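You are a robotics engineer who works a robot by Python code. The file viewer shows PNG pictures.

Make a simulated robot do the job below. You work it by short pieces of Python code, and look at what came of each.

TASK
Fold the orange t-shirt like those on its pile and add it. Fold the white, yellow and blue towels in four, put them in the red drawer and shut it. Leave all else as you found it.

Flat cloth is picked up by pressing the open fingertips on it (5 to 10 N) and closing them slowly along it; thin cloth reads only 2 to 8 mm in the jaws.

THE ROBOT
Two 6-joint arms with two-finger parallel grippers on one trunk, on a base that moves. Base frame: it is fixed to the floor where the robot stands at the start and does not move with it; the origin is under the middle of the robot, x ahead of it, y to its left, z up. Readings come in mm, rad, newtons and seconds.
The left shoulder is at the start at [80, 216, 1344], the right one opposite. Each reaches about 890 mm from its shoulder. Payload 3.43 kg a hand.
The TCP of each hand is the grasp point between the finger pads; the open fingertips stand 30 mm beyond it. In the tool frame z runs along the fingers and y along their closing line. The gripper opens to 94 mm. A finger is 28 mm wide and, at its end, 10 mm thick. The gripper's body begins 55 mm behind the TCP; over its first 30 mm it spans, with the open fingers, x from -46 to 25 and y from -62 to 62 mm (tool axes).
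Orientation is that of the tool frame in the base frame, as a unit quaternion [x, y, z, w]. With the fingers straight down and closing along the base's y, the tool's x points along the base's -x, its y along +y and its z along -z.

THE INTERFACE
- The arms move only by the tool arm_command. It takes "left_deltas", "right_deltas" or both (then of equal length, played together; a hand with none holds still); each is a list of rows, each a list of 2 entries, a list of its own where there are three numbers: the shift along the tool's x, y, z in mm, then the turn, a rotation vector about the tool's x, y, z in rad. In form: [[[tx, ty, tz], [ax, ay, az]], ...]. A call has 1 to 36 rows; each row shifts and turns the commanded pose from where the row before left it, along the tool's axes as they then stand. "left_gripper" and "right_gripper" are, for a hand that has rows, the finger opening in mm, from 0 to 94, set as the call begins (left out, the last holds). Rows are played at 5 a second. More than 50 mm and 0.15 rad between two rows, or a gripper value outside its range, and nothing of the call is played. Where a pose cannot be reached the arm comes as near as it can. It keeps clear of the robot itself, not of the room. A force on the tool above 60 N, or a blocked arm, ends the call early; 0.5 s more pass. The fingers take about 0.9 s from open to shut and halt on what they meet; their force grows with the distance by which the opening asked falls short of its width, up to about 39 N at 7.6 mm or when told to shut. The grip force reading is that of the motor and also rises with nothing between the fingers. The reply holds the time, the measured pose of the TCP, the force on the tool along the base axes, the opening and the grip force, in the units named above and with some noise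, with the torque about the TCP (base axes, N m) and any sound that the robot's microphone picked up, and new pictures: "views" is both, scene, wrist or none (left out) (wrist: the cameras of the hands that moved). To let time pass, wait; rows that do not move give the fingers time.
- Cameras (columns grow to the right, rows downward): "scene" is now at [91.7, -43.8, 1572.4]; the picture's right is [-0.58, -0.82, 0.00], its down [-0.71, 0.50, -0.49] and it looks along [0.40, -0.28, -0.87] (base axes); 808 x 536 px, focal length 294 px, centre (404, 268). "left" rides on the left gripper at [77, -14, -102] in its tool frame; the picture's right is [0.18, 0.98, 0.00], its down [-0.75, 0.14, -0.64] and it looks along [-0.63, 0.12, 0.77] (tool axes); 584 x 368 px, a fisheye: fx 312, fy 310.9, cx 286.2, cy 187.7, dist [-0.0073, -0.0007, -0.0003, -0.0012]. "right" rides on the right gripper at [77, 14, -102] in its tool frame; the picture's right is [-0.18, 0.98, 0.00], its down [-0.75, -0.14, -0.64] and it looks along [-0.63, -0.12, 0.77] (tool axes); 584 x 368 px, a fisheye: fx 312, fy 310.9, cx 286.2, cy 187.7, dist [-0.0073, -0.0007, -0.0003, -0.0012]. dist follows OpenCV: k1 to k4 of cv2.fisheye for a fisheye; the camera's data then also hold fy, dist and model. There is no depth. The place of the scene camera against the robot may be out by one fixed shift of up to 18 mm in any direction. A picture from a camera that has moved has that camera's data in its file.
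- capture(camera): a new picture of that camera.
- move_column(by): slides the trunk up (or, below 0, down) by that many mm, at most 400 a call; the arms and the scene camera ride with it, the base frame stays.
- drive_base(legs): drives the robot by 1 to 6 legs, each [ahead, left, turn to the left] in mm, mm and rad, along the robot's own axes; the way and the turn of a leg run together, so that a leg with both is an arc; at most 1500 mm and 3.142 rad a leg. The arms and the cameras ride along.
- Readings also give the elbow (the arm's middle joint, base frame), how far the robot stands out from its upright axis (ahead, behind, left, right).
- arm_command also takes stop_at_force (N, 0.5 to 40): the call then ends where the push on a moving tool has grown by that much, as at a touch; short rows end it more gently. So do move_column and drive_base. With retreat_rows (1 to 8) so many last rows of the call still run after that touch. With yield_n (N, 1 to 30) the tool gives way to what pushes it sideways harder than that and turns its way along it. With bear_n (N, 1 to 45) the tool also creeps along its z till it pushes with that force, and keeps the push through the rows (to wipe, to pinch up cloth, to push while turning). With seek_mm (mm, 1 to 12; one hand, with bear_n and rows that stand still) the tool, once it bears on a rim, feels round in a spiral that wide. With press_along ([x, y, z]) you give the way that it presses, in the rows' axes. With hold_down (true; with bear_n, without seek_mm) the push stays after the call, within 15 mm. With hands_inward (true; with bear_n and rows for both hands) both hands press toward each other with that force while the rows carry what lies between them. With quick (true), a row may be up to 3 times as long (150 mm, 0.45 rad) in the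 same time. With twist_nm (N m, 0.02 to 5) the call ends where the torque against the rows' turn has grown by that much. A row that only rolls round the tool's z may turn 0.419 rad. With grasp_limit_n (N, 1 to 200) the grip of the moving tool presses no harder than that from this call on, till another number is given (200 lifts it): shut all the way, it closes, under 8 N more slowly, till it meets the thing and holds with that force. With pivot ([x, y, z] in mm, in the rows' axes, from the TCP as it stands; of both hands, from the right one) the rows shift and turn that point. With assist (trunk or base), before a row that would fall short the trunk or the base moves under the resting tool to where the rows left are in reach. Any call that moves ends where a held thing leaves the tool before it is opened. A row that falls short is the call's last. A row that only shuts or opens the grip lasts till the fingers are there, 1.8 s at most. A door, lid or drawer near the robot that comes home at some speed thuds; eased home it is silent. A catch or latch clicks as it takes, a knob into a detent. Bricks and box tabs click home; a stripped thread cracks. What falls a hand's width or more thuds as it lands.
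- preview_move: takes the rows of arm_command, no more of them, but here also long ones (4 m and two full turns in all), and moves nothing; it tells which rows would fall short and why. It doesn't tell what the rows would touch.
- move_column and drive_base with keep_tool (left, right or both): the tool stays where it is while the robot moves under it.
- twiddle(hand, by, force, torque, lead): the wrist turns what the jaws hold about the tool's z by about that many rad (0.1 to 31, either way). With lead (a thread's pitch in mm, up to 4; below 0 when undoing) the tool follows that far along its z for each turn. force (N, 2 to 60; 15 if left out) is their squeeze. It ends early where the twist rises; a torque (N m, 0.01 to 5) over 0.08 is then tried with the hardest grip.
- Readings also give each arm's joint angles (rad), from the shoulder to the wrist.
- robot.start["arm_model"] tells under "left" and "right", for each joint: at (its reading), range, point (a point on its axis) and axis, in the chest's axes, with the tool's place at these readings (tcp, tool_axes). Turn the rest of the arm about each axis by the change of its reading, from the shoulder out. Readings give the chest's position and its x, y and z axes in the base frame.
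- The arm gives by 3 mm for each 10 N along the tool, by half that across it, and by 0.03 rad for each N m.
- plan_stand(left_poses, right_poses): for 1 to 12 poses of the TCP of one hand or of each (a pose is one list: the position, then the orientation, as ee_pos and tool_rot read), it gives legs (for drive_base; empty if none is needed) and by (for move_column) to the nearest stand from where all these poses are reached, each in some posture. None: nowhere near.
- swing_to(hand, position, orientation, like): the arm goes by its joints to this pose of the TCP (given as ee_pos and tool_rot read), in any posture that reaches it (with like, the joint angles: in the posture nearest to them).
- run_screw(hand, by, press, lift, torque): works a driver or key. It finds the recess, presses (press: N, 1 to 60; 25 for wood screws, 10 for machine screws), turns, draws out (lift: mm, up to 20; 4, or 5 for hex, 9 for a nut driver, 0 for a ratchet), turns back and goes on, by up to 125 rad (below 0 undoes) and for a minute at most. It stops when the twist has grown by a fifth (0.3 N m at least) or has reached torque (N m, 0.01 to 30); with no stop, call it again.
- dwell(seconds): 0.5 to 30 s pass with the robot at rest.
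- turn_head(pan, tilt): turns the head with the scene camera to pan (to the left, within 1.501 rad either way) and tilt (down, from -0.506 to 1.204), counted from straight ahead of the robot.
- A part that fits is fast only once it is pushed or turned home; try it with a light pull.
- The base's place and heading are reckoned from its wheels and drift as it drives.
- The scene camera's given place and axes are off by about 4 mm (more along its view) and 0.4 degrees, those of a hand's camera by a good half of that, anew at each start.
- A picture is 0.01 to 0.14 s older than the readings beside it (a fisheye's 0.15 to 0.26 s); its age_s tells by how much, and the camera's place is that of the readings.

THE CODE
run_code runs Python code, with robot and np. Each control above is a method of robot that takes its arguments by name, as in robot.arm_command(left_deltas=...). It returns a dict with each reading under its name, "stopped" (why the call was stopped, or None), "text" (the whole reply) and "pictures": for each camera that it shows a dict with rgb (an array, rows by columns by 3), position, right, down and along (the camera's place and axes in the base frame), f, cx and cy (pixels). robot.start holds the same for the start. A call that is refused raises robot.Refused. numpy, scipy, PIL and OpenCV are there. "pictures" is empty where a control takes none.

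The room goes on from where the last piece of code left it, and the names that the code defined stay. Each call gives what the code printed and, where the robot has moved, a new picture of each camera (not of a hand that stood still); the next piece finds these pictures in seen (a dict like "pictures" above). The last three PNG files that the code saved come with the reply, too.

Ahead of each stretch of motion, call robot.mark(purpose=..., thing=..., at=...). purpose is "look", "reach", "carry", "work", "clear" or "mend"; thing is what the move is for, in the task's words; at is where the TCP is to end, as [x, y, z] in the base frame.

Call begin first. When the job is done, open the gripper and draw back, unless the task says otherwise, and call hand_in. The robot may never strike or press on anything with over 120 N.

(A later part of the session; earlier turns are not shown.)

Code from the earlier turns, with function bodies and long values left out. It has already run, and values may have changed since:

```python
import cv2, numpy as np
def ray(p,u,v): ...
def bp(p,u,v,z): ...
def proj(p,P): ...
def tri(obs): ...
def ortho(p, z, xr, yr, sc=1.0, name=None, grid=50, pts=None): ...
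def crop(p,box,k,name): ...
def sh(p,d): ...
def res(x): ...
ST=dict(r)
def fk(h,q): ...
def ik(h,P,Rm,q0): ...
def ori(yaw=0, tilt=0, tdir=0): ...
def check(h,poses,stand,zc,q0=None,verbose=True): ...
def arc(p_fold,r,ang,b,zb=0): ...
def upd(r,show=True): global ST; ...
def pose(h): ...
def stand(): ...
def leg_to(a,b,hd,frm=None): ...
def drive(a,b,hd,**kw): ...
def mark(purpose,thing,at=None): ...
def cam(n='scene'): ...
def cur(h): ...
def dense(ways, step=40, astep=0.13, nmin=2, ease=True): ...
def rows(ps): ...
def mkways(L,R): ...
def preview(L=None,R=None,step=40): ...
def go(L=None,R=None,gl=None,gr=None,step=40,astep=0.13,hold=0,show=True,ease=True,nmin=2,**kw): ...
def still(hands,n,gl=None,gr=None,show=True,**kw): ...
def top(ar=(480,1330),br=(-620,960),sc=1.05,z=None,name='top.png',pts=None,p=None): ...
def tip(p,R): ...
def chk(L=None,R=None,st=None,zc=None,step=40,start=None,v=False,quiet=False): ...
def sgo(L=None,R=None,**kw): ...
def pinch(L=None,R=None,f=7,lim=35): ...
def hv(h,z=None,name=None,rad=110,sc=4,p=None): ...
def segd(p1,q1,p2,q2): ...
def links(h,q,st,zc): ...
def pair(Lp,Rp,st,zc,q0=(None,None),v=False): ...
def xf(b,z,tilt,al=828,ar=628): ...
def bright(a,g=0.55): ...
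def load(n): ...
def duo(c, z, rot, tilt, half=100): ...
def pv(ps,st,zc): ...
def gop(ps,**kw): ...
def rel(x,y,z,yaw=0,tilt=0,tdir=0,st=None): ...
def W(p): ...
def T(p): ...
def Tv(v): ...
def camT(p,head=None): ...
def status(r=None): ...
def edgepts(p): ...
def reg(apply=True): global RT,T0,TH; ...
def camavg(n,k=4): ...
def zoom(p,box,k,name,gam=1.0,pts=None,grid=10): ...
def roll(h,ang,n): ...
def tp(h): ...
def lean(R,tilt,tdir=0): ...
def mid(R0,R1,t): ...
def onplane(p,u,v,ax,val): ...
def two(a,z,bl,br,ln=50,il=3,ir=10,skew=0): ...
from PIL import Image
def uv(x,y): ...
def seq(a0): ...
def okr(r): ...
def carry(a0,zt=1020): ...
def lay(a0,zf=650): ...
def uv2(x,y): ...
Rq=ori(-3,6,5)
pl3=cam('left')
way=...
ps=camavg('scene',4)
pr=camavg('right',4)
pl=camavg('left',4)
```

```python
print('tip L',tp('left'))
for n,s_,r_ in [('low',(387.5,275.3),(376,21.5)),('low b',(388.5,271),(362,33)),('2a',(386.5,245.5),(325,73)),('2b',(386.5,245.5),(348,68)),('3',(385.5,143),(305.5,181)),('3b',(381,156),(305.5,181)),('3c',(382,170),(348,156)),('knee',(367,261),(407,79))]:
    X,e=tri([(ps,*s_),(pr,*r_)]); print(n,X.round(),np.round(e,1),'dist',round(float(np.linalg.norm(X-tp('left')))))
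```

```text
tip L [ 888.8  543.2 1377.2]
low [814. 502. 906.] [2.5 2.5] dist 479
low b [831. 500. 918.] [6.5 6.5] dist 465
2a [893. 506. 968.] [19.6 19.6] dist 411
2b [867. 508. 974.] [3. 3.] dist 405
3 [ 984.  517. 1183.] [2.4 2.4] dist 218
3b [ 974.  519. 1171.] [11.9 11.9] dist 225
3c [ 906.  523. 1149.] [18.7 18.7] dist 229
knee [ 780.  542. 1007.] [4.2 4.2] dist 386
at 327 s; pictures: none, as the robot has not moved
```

```python
Lw=[tip((875,515,1380),ori(-40,76,-40)),tip((850,480,1380),ori(-80,76,-80))]
Rc=ori(90,108,90)
Rw_=[tip((835,195,1075),ori(80,90,80)),tip((843,290,1155),Rc)]
chk(Lw,Rw_); pair(Lw,Rw_,stand(),1330,v=True)
mark('reach','yellow towel',(841,385,1185))
okr(sgo(Lw,Rw_,gr=56,astep=0.10))
for i in range(2): cam()
```

```text
l maxerr 0 bad [] / 11 qmin [-0.24  0.84  1.89 -0.25 -1.94 -0.32] qmax [ 0.22  0.94  2.42  1.52 -1.77  0.04] elbow zmin 1116
r maxerr 0 bad [] / 11 qmin [ 0.24  0.31  1.51  1.35 -1.91 -1.31] qmax [ 0.61  0.4   1.6   1.95 -1.68 -1.17] elbow zmin 997
 err 0 0 clear 315 [ 0.14  0.85  2.3   0.84 -1.82  0.  ] [ 0.48  0.37  1.54  1.67 -1.86 -1.22] elb [ 665.  656. 1119.] [ 517.  107. 1005.]
 err 0 0 clear 271 [ 0.2   0.94  1.89  1.52 -1.81 -0.32] [ 0.24  0.4   1.51  1.95 -1.68 -1.17] elb [ 680.  678. 1146.] [ 541.  141. 1011.]
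12 rows: every row is in reach
  l [ 845.   508.9 1387.4] tip [ 850.1  480.1 1380.3] z-ax [ 0.17 -0.96 -0.24] F [ 3.3 -3.2 -1.1] open 7.4 gf 32.3
  r [ 843.   261.2 1145.7] tip [ 842.9  289.8 1154.8] z-ax [-0.    0.95  0.3 ] F [-0.3 -2.1  0.4] open 55.6 gf 0.0
  t 330.2 stand [291.3 398.8  -0.1] chest z 1330.1 stopped: None
  rows 15 err {'l': array([0.1, 0.2, 0.1]), 'r': array([-0. , -0.2, -0. ])}
   ["left joints allow a turn about the tool's z of: [2.618, -3.316]", "right joints allow a turn about the tool's z of: [4.189, -1.745]"]
at 330 s; pictures: scene, right, left
```

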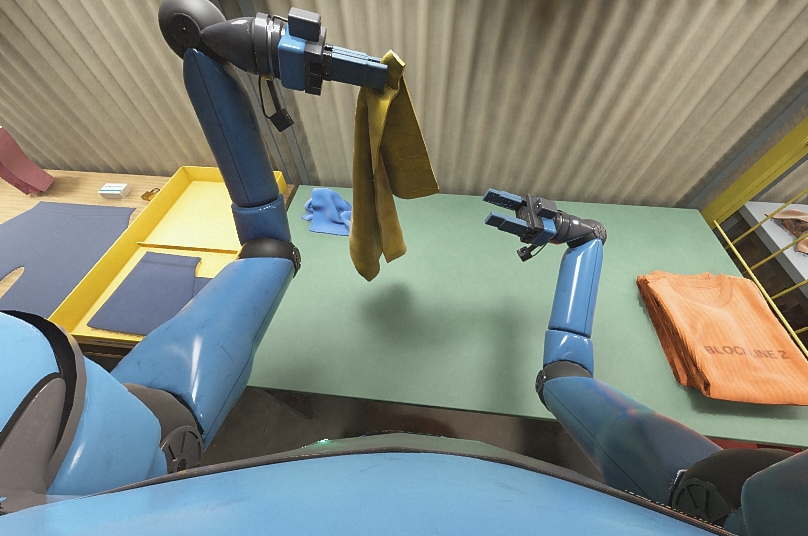

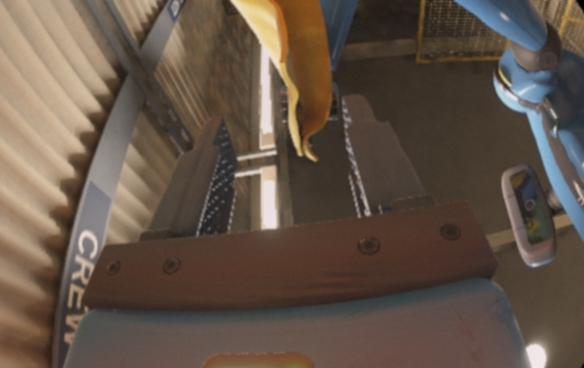

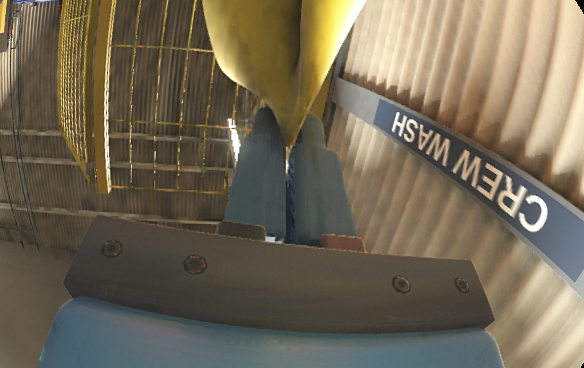

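```python
ps=camavg('scene',4); zoom(ps,(340,40,560,300),4,'z.png',gam=0.9)
pr=camavg('right',4); zoom(pr,(170,0,410,240),4,'rz.png',gam=0.9)
```

```text
at 334 s; pictures: z.png, rz.png
```

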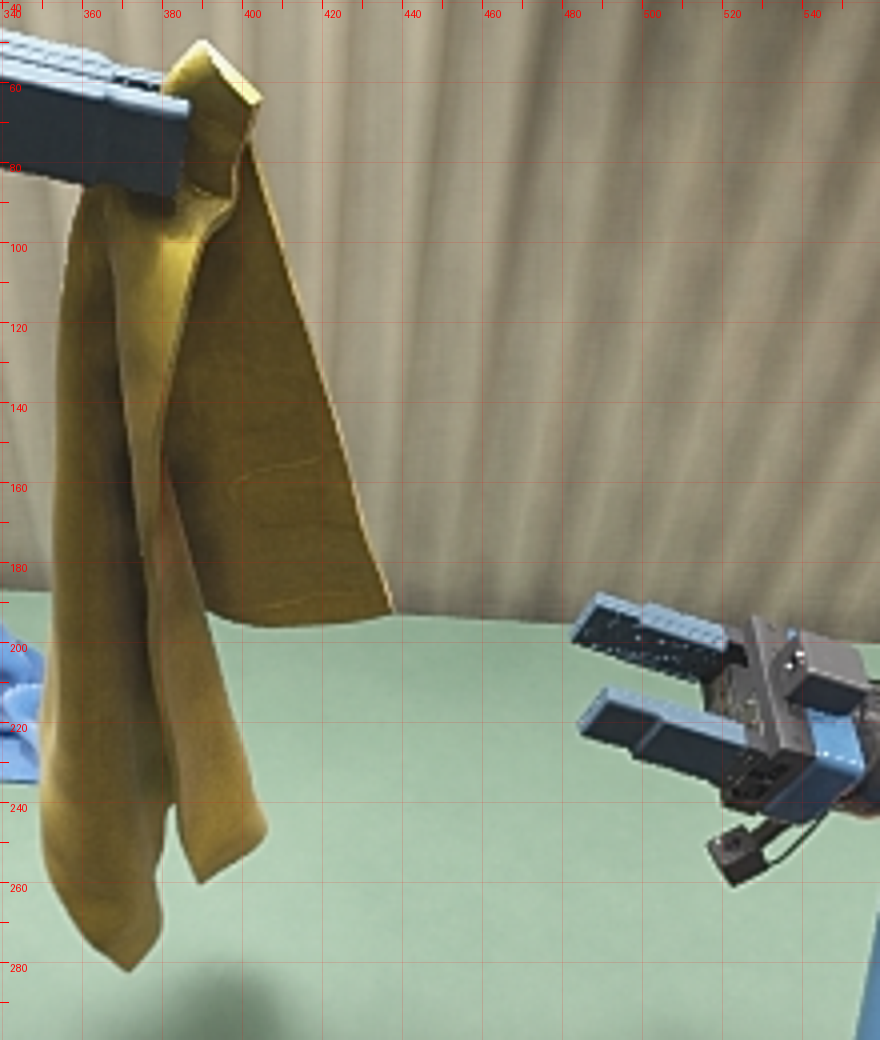

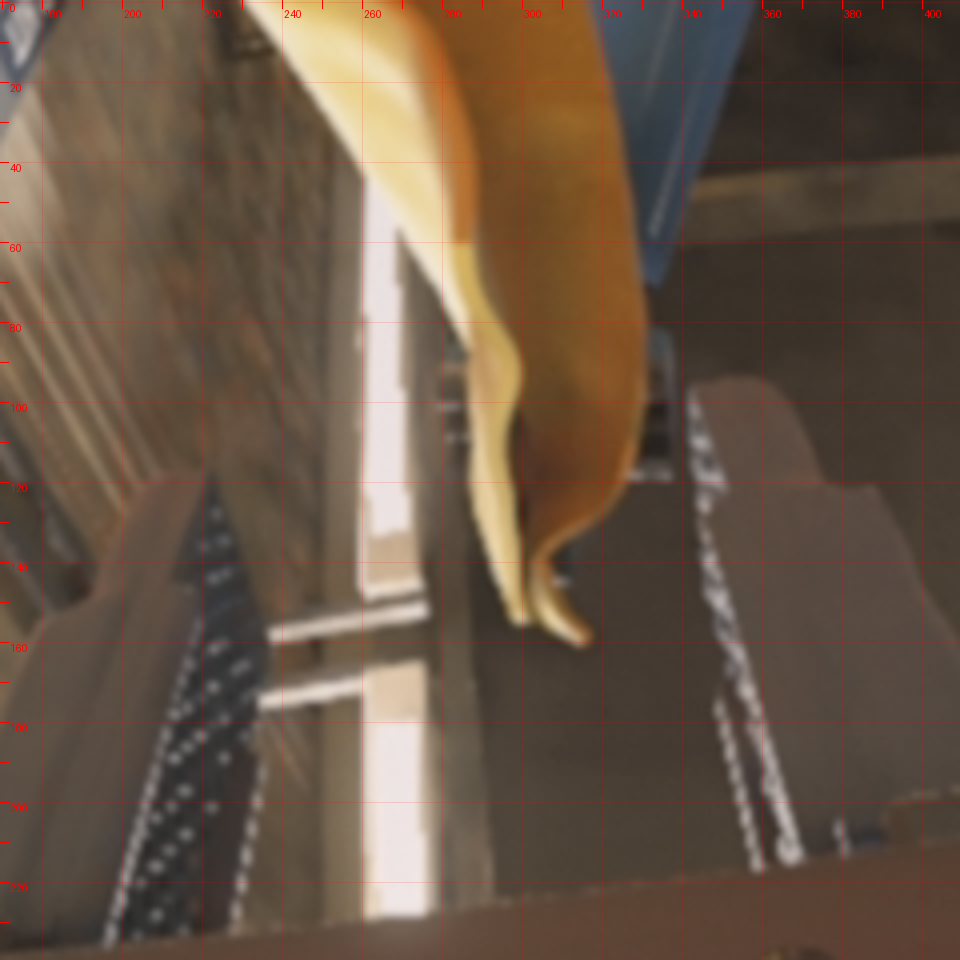

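```python
X,e=tri([(ps,437.7,192.5),(pr,285,60)]); print(X,e)
P,Rr=pose('right'); M=Rr.as_matrix(); t=tp('right')
for sx in(-1,1):
    for sy in(-1,1): print(sx,sy,np.round(proj(ps,t+sx*12*M[:,0]+sy*27.8*M[:,1]),1),np.round(proj(pr,t+sx*12*M[:,0]+sy*27.8*M[:,1]),1))
print('edge in plane a=X0',onplane(ps,402,76,0,X[0]),onplane(ps,420,133,0,X[0]),onplane(ps,415,196,0,X[0]))
for q in [(281,30),(275,10),(290,72),(298,90),(297,120)]: print(q,ray(pr,*q).round(3), onplane(pr,*q,1,X[1]+20).round())
```

```text
[ 841.1  393.4 1176.8] [1.7057632857811758, 1.7057632857811262]
-1 -1 [491.3 189.7] [237.9 166.6]
-1 1 [493.6 208.8] [344.7 150.5]
1 -1 [485.1 198.2] [224.7 127.3]
1 1 [487.  217.2] [340.5 108.2]
edge in plane a=X0 [ 841.1  463.3 1377.3] [ 841.1  434.2 1294.7] [ 841.1  438.4 1162.4]
(281, 30) [0.1 0.9 0.5] [ 841.  413. 1162.]
(275, 10) [0.1 0.9 0.4] [ 842.  413. 1143.]
(290, 72) [0.  0.8 0.6] [ 841.  413. 1206.]
(298, 90) [0.  0.8 0.6] [ 838.  413. 1228.]
(297, 120) [0.1 0.7 0.7] [ 845.  413. 1267.]
at 334 s; pictures: none, as the robot has not moved
```

```python
Rc=ori(90,113,90)
okr(sgo(R=[tip((842,365,1170),Rc),tip((841,426,1193),Rc)],step=28))
still(['right'],4,gr=0,grasp_limit_n=30)
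ps=camavg('scene',2); zoom(ps,(340,40,560,300),4,'z.png',gam=0.9)
```

```text
7 rows: every row is in reach
  l [ 845.2  509.2 1387.1] tip [ 850.3  480.5 1380. ] z-ax [ 0.17 -0.96 -0.24] F [ 3.1 -2.5 -1.5] open 7.4 gf 32.0
  r [ 840.8  398.9 1182.7] tip [ 840.8  426.4 1194.7] z-ax [0.   0.92 0.4 ] F [ 0.8 -3.7 -0.9] open 55.6 gf 0.1
  t 336.1 stand [291.3 398.8  -0.1] chest z 1330.1 stopped: None
  rows 7 err {'r': array([-0.2,  0.5,  1.4])}
   ["right joints allow a turn about the tool's z of: [4.189, -1.745]"]
  l [ 845.2  509.2 1387.1] tip [ 850.3  480.5 1380. ] z-ax [ 0.17 -0.96 -0.24] F [ 3.1 -2.4 -1.4] open 7.4 gf 32.5
  r [ 841.1  398.9 1182.2] tip [ 841.1  426.4 1194.2] z-ax [0.   0.92 0.4 ] F [ 0.9 -3.9  0.3] open 6.8 gf 30.9
  t 338.9 stand [291.3 398.8  -0.1] chest z 1330.1 stopped: None
   ["right joints allow a turn about the tool's z of: [4.189, -1.745]"]
at 339 s; pictures: scene, right, z.png
```

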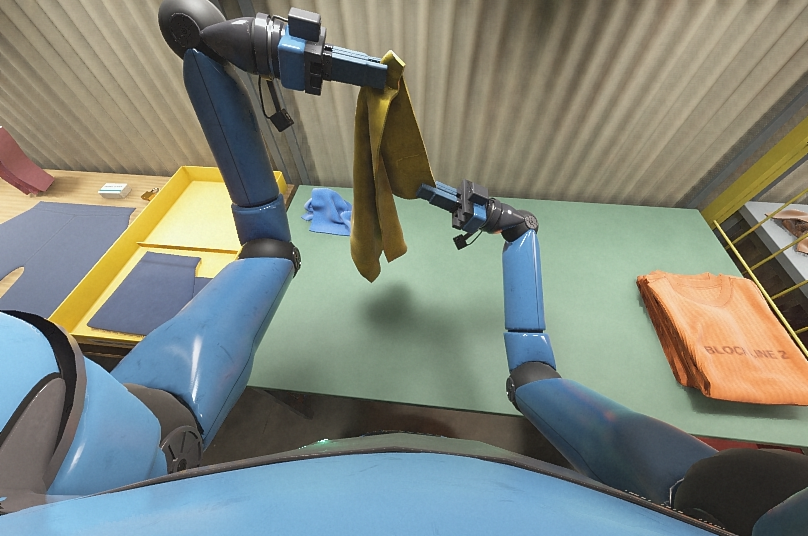

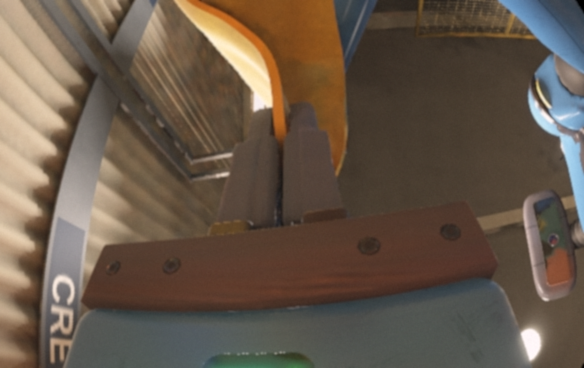

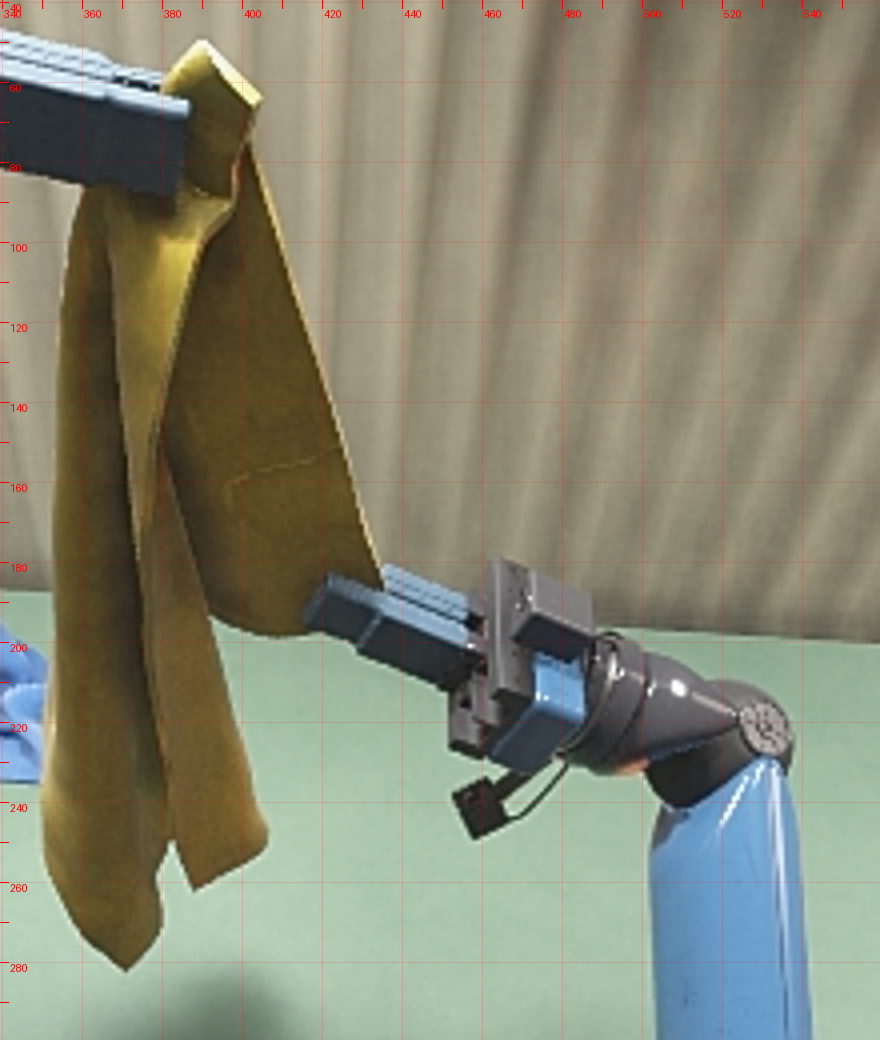

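```python
Rhang=lean(ori(-90,35,90),72); Rl=pose('left')[1]; Rr=pose('right')[1]
Rw_=[tip((858,385,1280),mid(Rr,Rhang,.45)),tip((885,390,1378),Rhang)]
Lw=[tip((850,528,1348),ori(-84,77,-84)),tip((850,540,1295),ori(-88,78,-88))]
chk(Lw,Rw_); pair(Lw,Rw_,stand(),1330,q0=(ST['left_joint angles'],ST['right_joint angles']),v=True); preview(Lw,Rw_)
Lw2=[tip((850,610,1220),ori(-92,80,-92)),tip((855,625,1090),ori(-95,80,-95)),tip((860,600,985),ori(-96,80,-96))]
pair(Lw2,[Rw_[-1]]*3,stand(),1330,v=True)
```

```text
l maxerr 0 bad [] / 15 qmin [ 0.21  0.8   1.74  1.52 -1.9  -0.61] qmax [ 0.32  0.94  1.89  1.68 -1.81 -0.33] elbow zmin 1103
r maxerr 0 bad [] / 15 qmin [-0.22  0.25  1.62  0.42 -1.81 -1.21] qmax [-0.03  0.86  2.37  1.93 -0.91  1.75] elbow zmin 988
 err 0 0 clear 137 [ 0.3   0.89  1.8   1.65 -1.86 -0.46] [-0.05  0.26  2.17  1.29 -0.91  0.17] elb [ 663.  705. 1131.] [498. 189. 989.]
 err 0 0 clear 147 [ 0.32  0.8   1.74  1.69 -1.9  -0.61] [-0.22  0.86  2.27  0.42 -1.81  1.75] elb [ 642.  704. 1103.] [ 662.  246. 1120.]
16 rows: every row is in reach
 err 8 0 clear 243 [ 0.44  0.71  1.56  1.75 -2.01 -0.87] [-0.22  0.86  2.27  0.42 -1.81  1.75] elb [ 611.  727. 1080.] [ 662.  246. 1120.]
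 err 27 0 clear 309 [ 0.45  0.57  1.36  1.59 -2.01 -1.25] [-0.22  0.86  2.27  0.42 -1.81  1.75] elb [ 576.  713. 1045.] [ 662.  246. 1120.]
 err 15 0 clear 309 [ 0.4   0.57  1.05  1.4  -2.01 -1.61] [-0.22  0.86  2.27  0.42 -1.81  1.75] elb [ 580.  702. 1045.] [ 662.  246. 1120.]
at 339 s; pictures: scene
```

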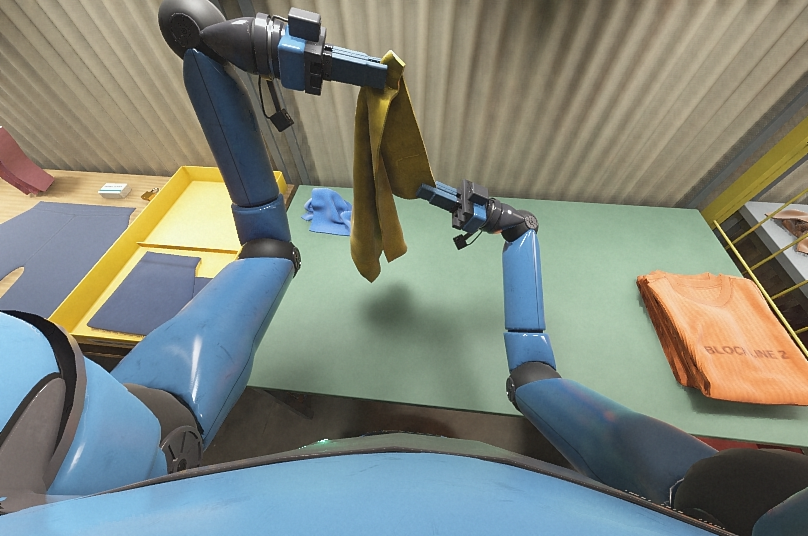

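```python
Lw2=[tip((855,600,1240),ori(-84,80,-84)),tip((865,615,1110),ori(-80,82,-80)),tip((870,600,1000),ori(-80,84,-80))]
pair(Lw2,[Rw_[-1]]*3,stand(),1330,v=True)
mark('work','yellow towel',Rw_[-1][0])
okr(go(Lw,Rw_,astep=0.12))
still(['left'],1,gl=56,show=False)
mark('reach','yellow towel',(870,500,975))
okr(sgo(L=Lw2))
for i in range(2): cam()
```

```text
err 0 0 clear 226 [ 0.44  0.7   1.68  1.69 -1.93 -0.77] [-0.22  0.86  2.27  0.42 -1.81  1.75] elb [ 608.  726. 1077.] [ 662.  246. 1120.]
 err 0 0 clear 309 [ 0.47  0.51  1.54  1.58 -1.9  -1.12] [-0.22  0.86  2.27  0.42 -1.81  1.75] elb [ 557.  709. 1031.] [ 662.  246. 1120.]
 err 0 0 clear 309 [ 0.44  0.44  1.27  1.5  -1.85 -1.46] [-0.22  0.86  2.27  0.42 -1.81  1.75] elb [ 540.  694. 1017.] [ 662.  246. 1120.]
  l [ 848.9  568.  1301.6] tip [ 849.9  538.7 1295.4] z-ax [ 0.03 -0.98 -0.21] F [ 3.5 -4.3  0.2] open 7.6 gf 32.2
  r [ 861.   373.4 1385.1] tip [ 884.3  390.6 1377.3] z-ax [ 0.78  0.57 -0.26] F [-0.3  0.6 -3.8] open 6.8 gf 30.1
  t 343.0 stand [291.3 398.8  -0.1] chest z 1330.1 stopped: None
  rows 18 err {'l': array([-0.1, -1.3,  0.4]), 'r': array([-0.6,  0.6, -0.5])}
   ["left joints allow a turn about the tool's z of: [2.269, -3.491]", "right joints allow a turn about the tool's z of: [1.222, -4.712]"]
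10 rows: every row is in reach
  l [ 863.6  629.2 1003. ] tip [868.6 599.8 999.9] z-ax [ 0.17 -0.98 -0.1 ] F [ 0.3 -2.7 -2.7] open 56.0 gf 0.0
  r [ 861.5  372.9 1385.6] tip [ 884.9  390.1 1377.9] z-ax [ 0.78  0.57 -0.26] F [ 1.6 -2.3 -1.3] open 6.6 gf 29.9
  t 346.5 stand [291.3 398.8  -0.1] chest z 1330.1 stopped: None
  rows 10 err {'l': array([-1.2, -0.1, -0.1])}
   ["left joints allow a turn about the tool's z of: [1.396, -4.363]"]
at 347 s; pictures: scene, right, left
```

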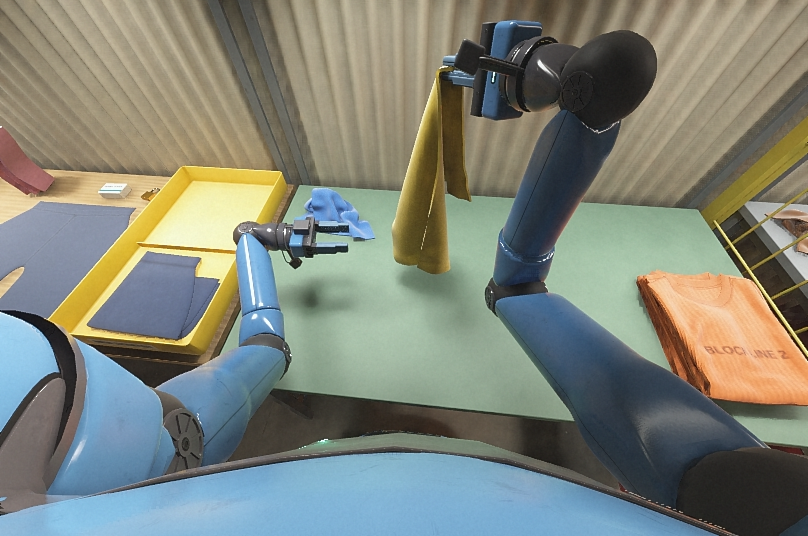

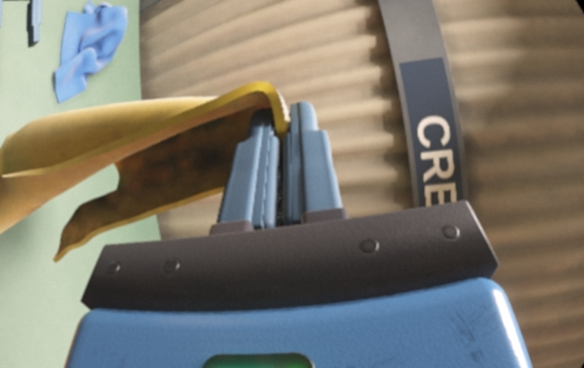

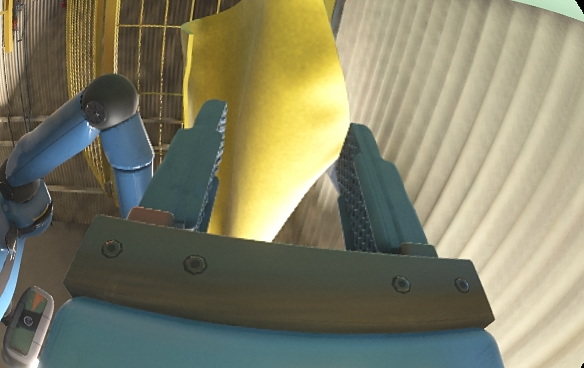

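```python
ps=camavg('scene',4); zoom(ps,(300,40,520,310),4,'z.png',gam=0.9)
pl=camavg('left',4); zoom(pl,(150,0,410,240),4,'lz.png',gam=0.9)
```

```text
at 349 s; pictures: z.png, lz.png
```

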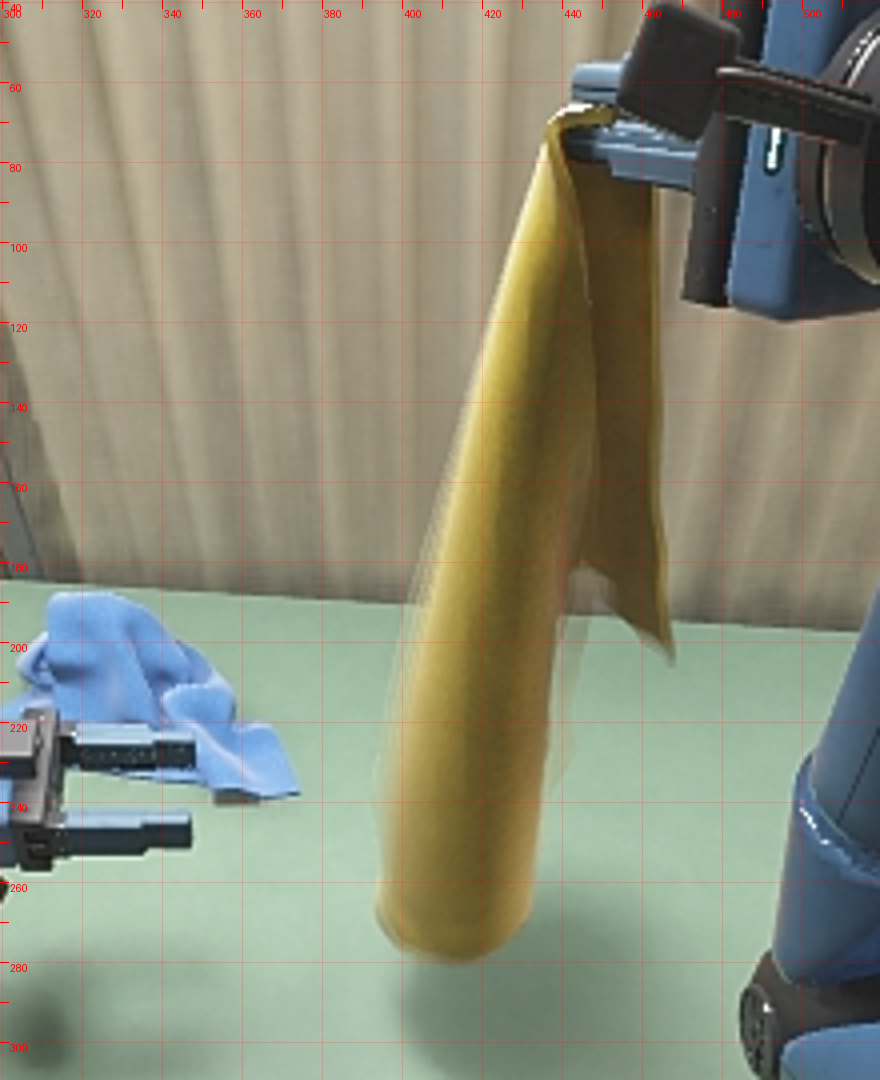

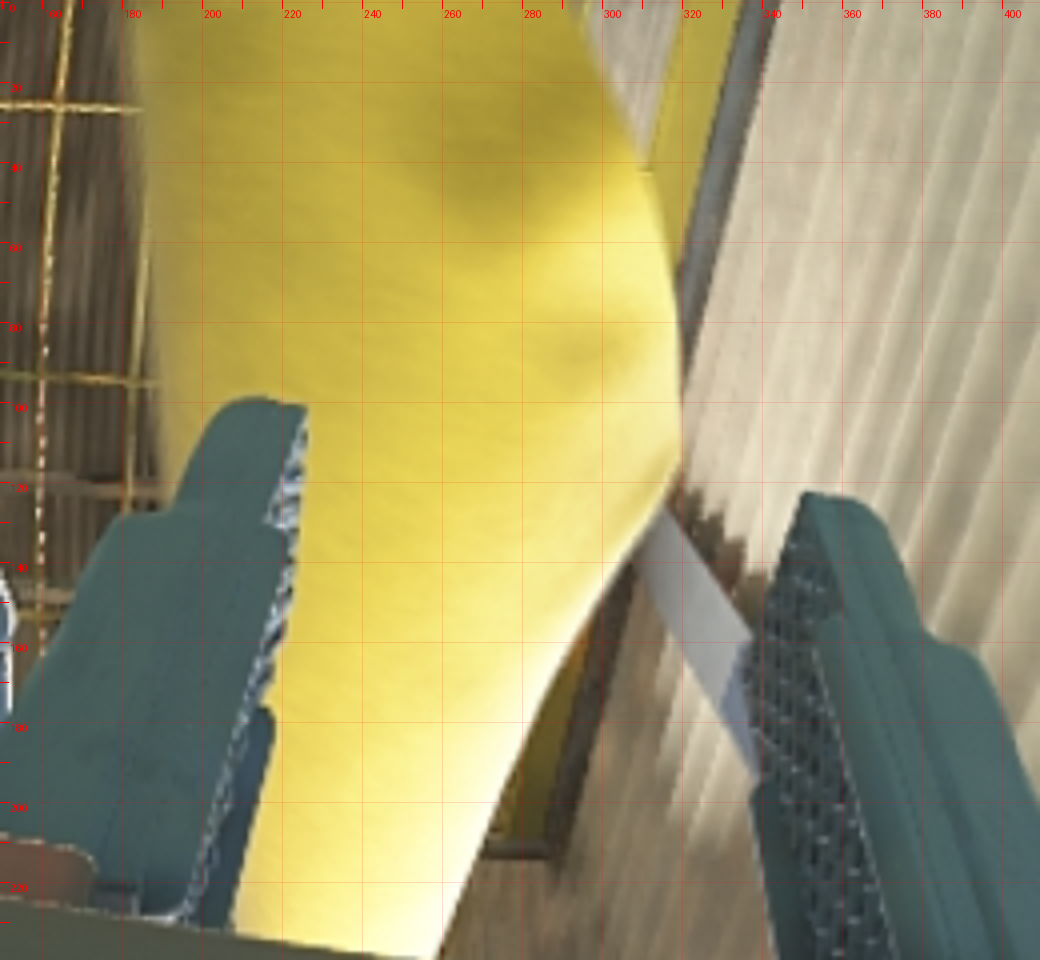

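```python
for i in range(3): cam()
ps=camavg('scene',4); zoom(ps,(340,40,520,310),4,'z.png',gam=0.8)
pl=camavg('left',4); zoom(pl,(120,0,410,240),4,'lz.png',gam=1.2)
pr=camavg('right',4); zoom(pr,(0,60,320,290),3.5,'rz.png',gam=0.8)
```

```text
at 354 s; pictures: z.png, lz.png, rz.png
```

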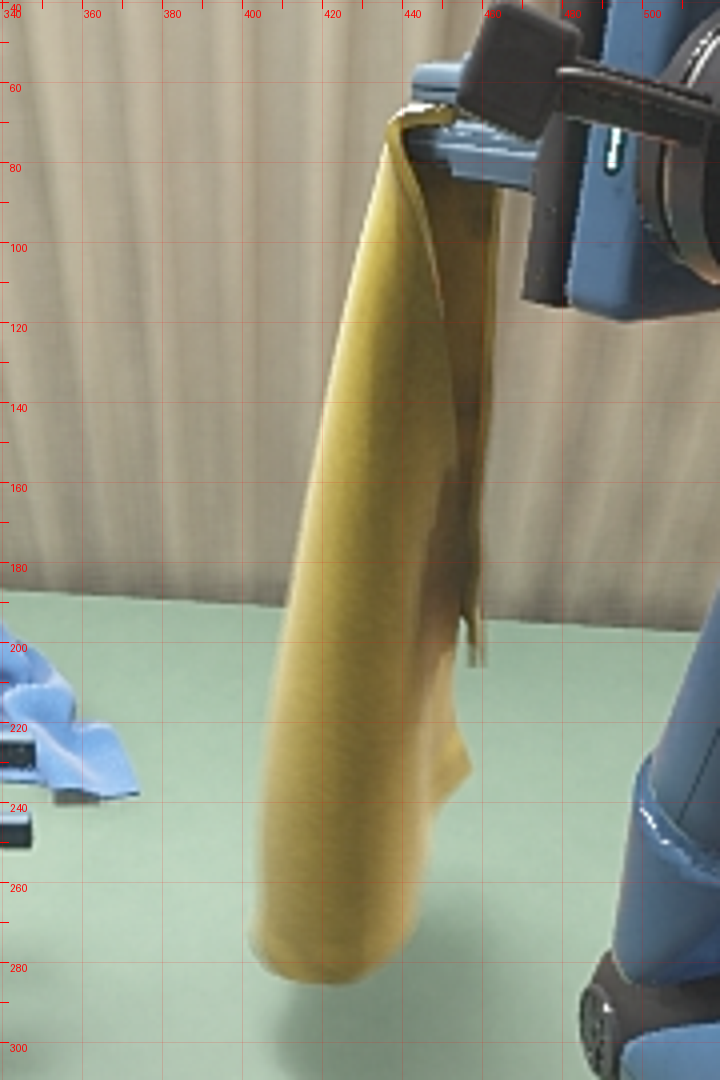

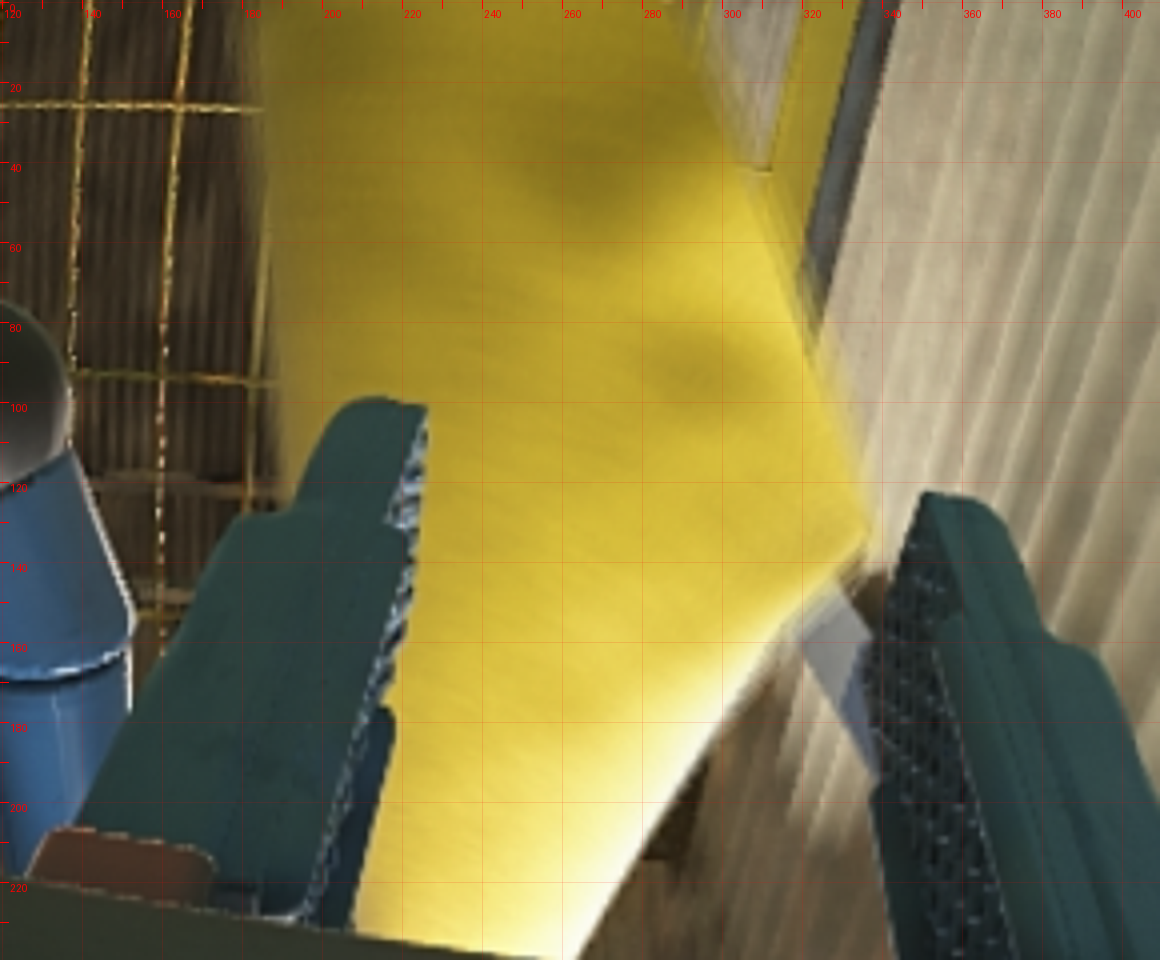

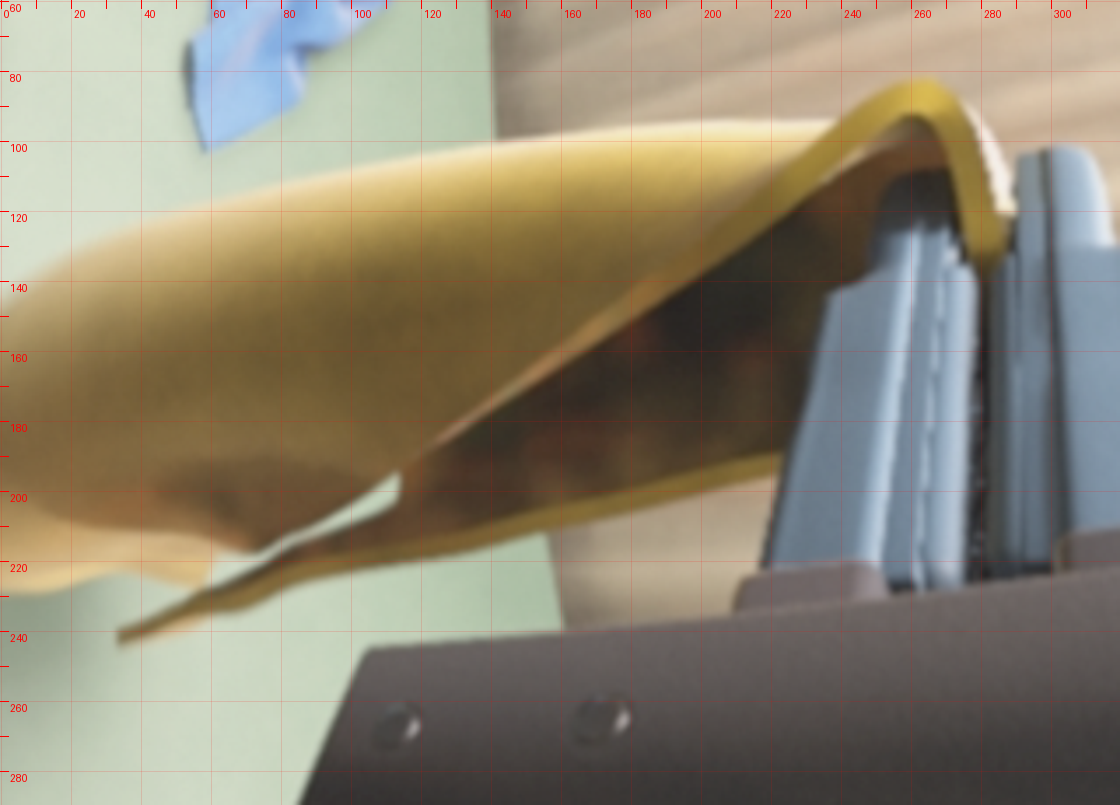

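```python
import time
time.sleep(3)
fr=[cam() for i in range(3)]
print([float(np.abs(fr[i]['rgb'][60:300,390:480].astype(float)-fr[i+1]['rgb'][60:300,390:480]).mean()) for i in range(2)])
ps=camavg('scene',3); zoom(ps,(380,140,500,300),7,'z.png',gam=0.8)
pl=camavg('left',3); Image.fromarray(pl['rgb']).resize((1168,736),Image.LANCZOS).save('l.png')
pr=camavg('right',3); zoom(pr,(0,120,160,270),7,'rz.png',gam=0.8)
```

```text
[2.2619444444444445, 2.2495679012345677]
at 358 s; pictures: z.png, l.png, rz.png
```

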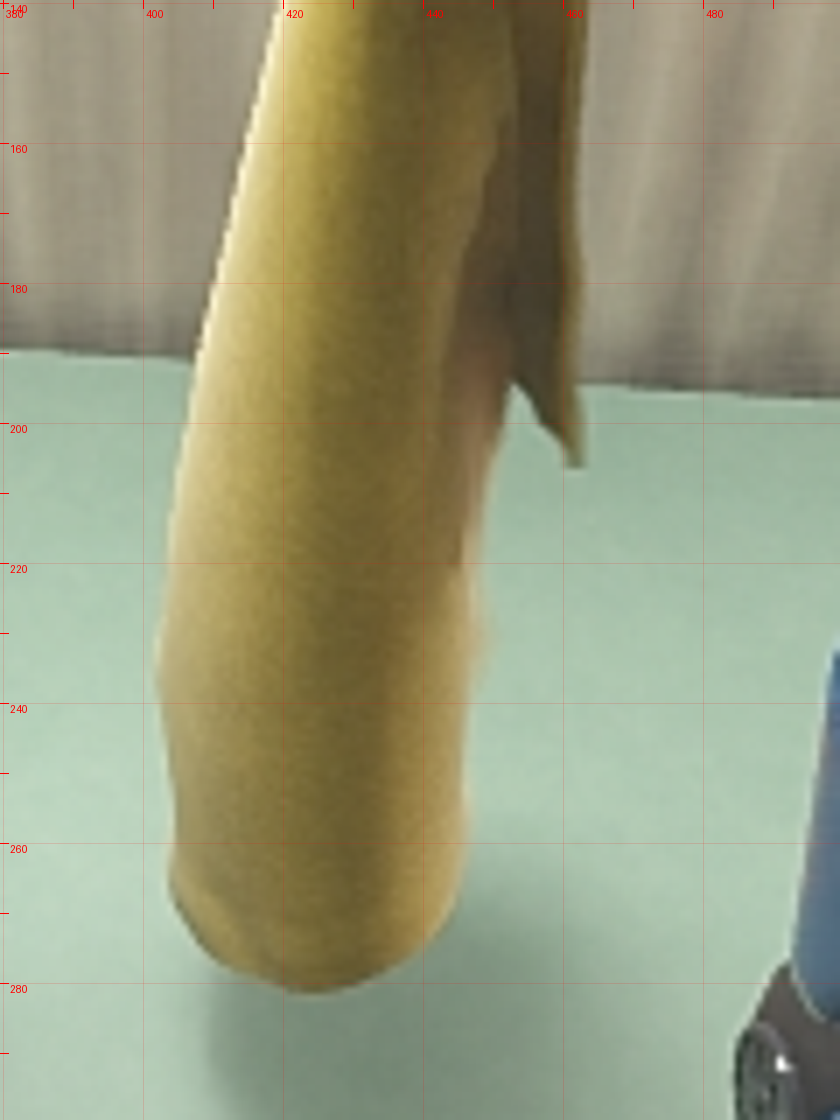

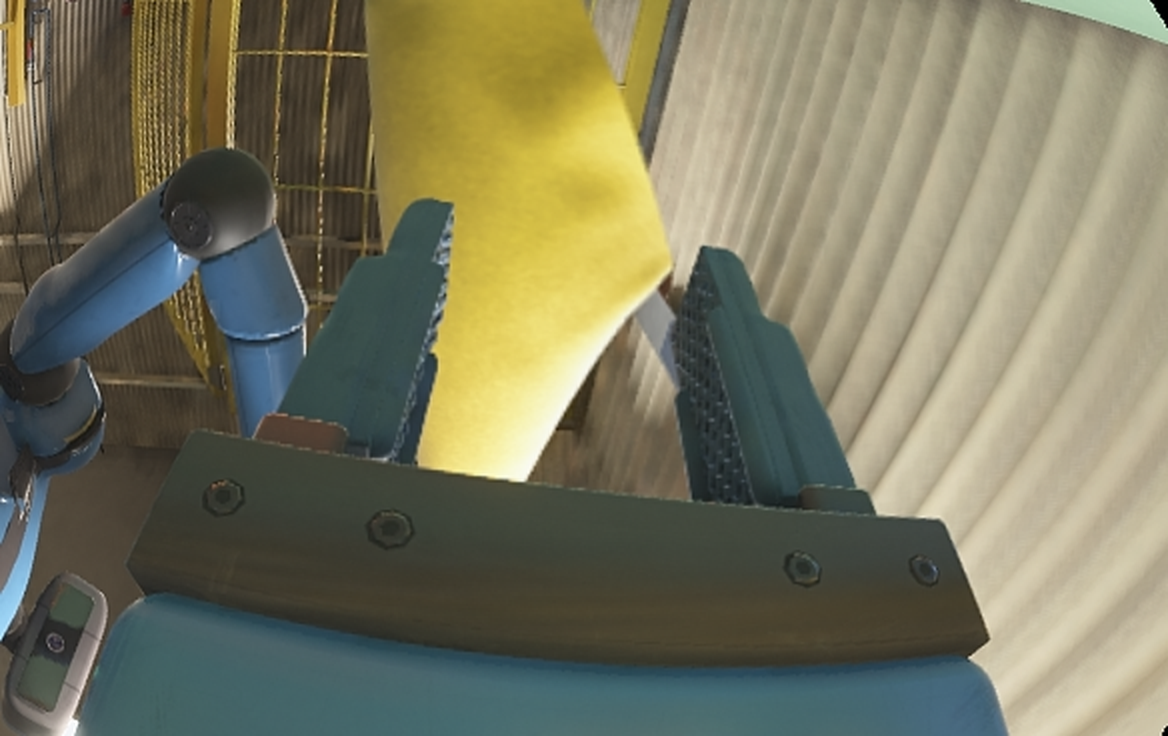

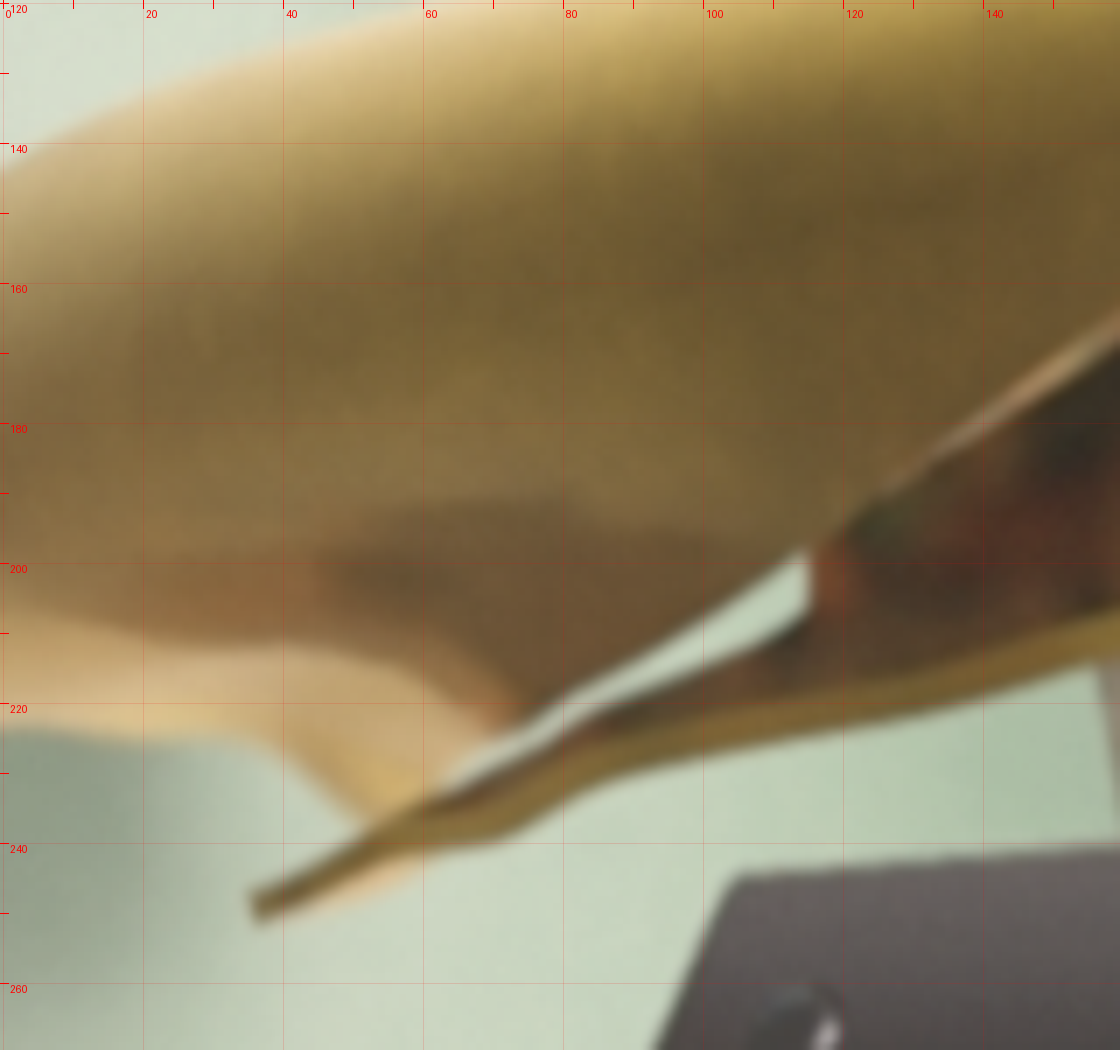

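```python
prs=[];pss=[]
for i in range(6):
    pss.append(cam()); prs.append(cam('right')); time.sleep(0.15)
W_=Image.new('RGB',(6*240,760))
for i in range(6):
    W_.paste(Image.fromarray(pss[i]['rgb']).crop((410,170,470,290)).resize((240,480),Image.BICUBIC),(240*i,0))
    W_.paste(Image.fromarray(prs[i]['rgb']).crop((0,190,80,270)).resize((240,240),Image.BICUBIC),(240*i,500))
W_.save('w.png')
print('short nb',tri([(ps,461.5,206),(pr,36,249)]))
for q in [(55,238),(58,243),(50,247),(70,222),(35,226),(15,224)]:
    print(q,[bp(pr,*q,z).round() for z in (960,1000)])
for q in [(449,232),(457,231),(446,243),(445,262),(424,281),(404,265)]:
    print(q,[bp(ps,*q,z).round() for z in (920,960,1000)])
```

```text
short nb (array([ 836.4,  342.1, 1148.8]), [1.76425622356912, 1.764256223569052])
(55, 238) [array([933., 324., 960.]), array([ 918.,  328., 1000.])]
(58, 243) [array([937., 315., 960.]), array([ 921.,  320., 1000.])]
(50, 247) [array([921., 313., 960.]), array([ 906.,  318., 1000.])]
(70, 222) [array([967., 342., 960.]), array([ 948.,  345., 1000.])]
(35, 226) [array([903., 348., 960.]), array([ 890.,  351., 1000.])]
(15, 224) [array([870., 358., 960.]), array([ 860.,  360., 1000.])]
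(449, 232) [array([976., 342., 920.]), array([939., 346., 960.]), array([ 902.,  351., 1000.])]
(457, 231) [array([982., 319., 920.]), array([945., 325., 960.]), array([ 907.,  331., 1000.])]
(446, 243) [array([933., 350., 920.]), array([899., 354., 960.]), array([ 864.,  358., 1000.])]
(445, 262) [array([866., 352., 920.]), array([835., 356., 960.]), array([ 805.,  360., 1000.])]
(424, 281) [array([799., 405., 920.]), array([773., 405., 960.]), array([ 747.,  406., 1000.])]
(404, 265) [array([845., 461., 920.]), array([816., 458., 960.]), array([ 787.,  455., 1000.])]
at 362 s; pictures: w.png
```

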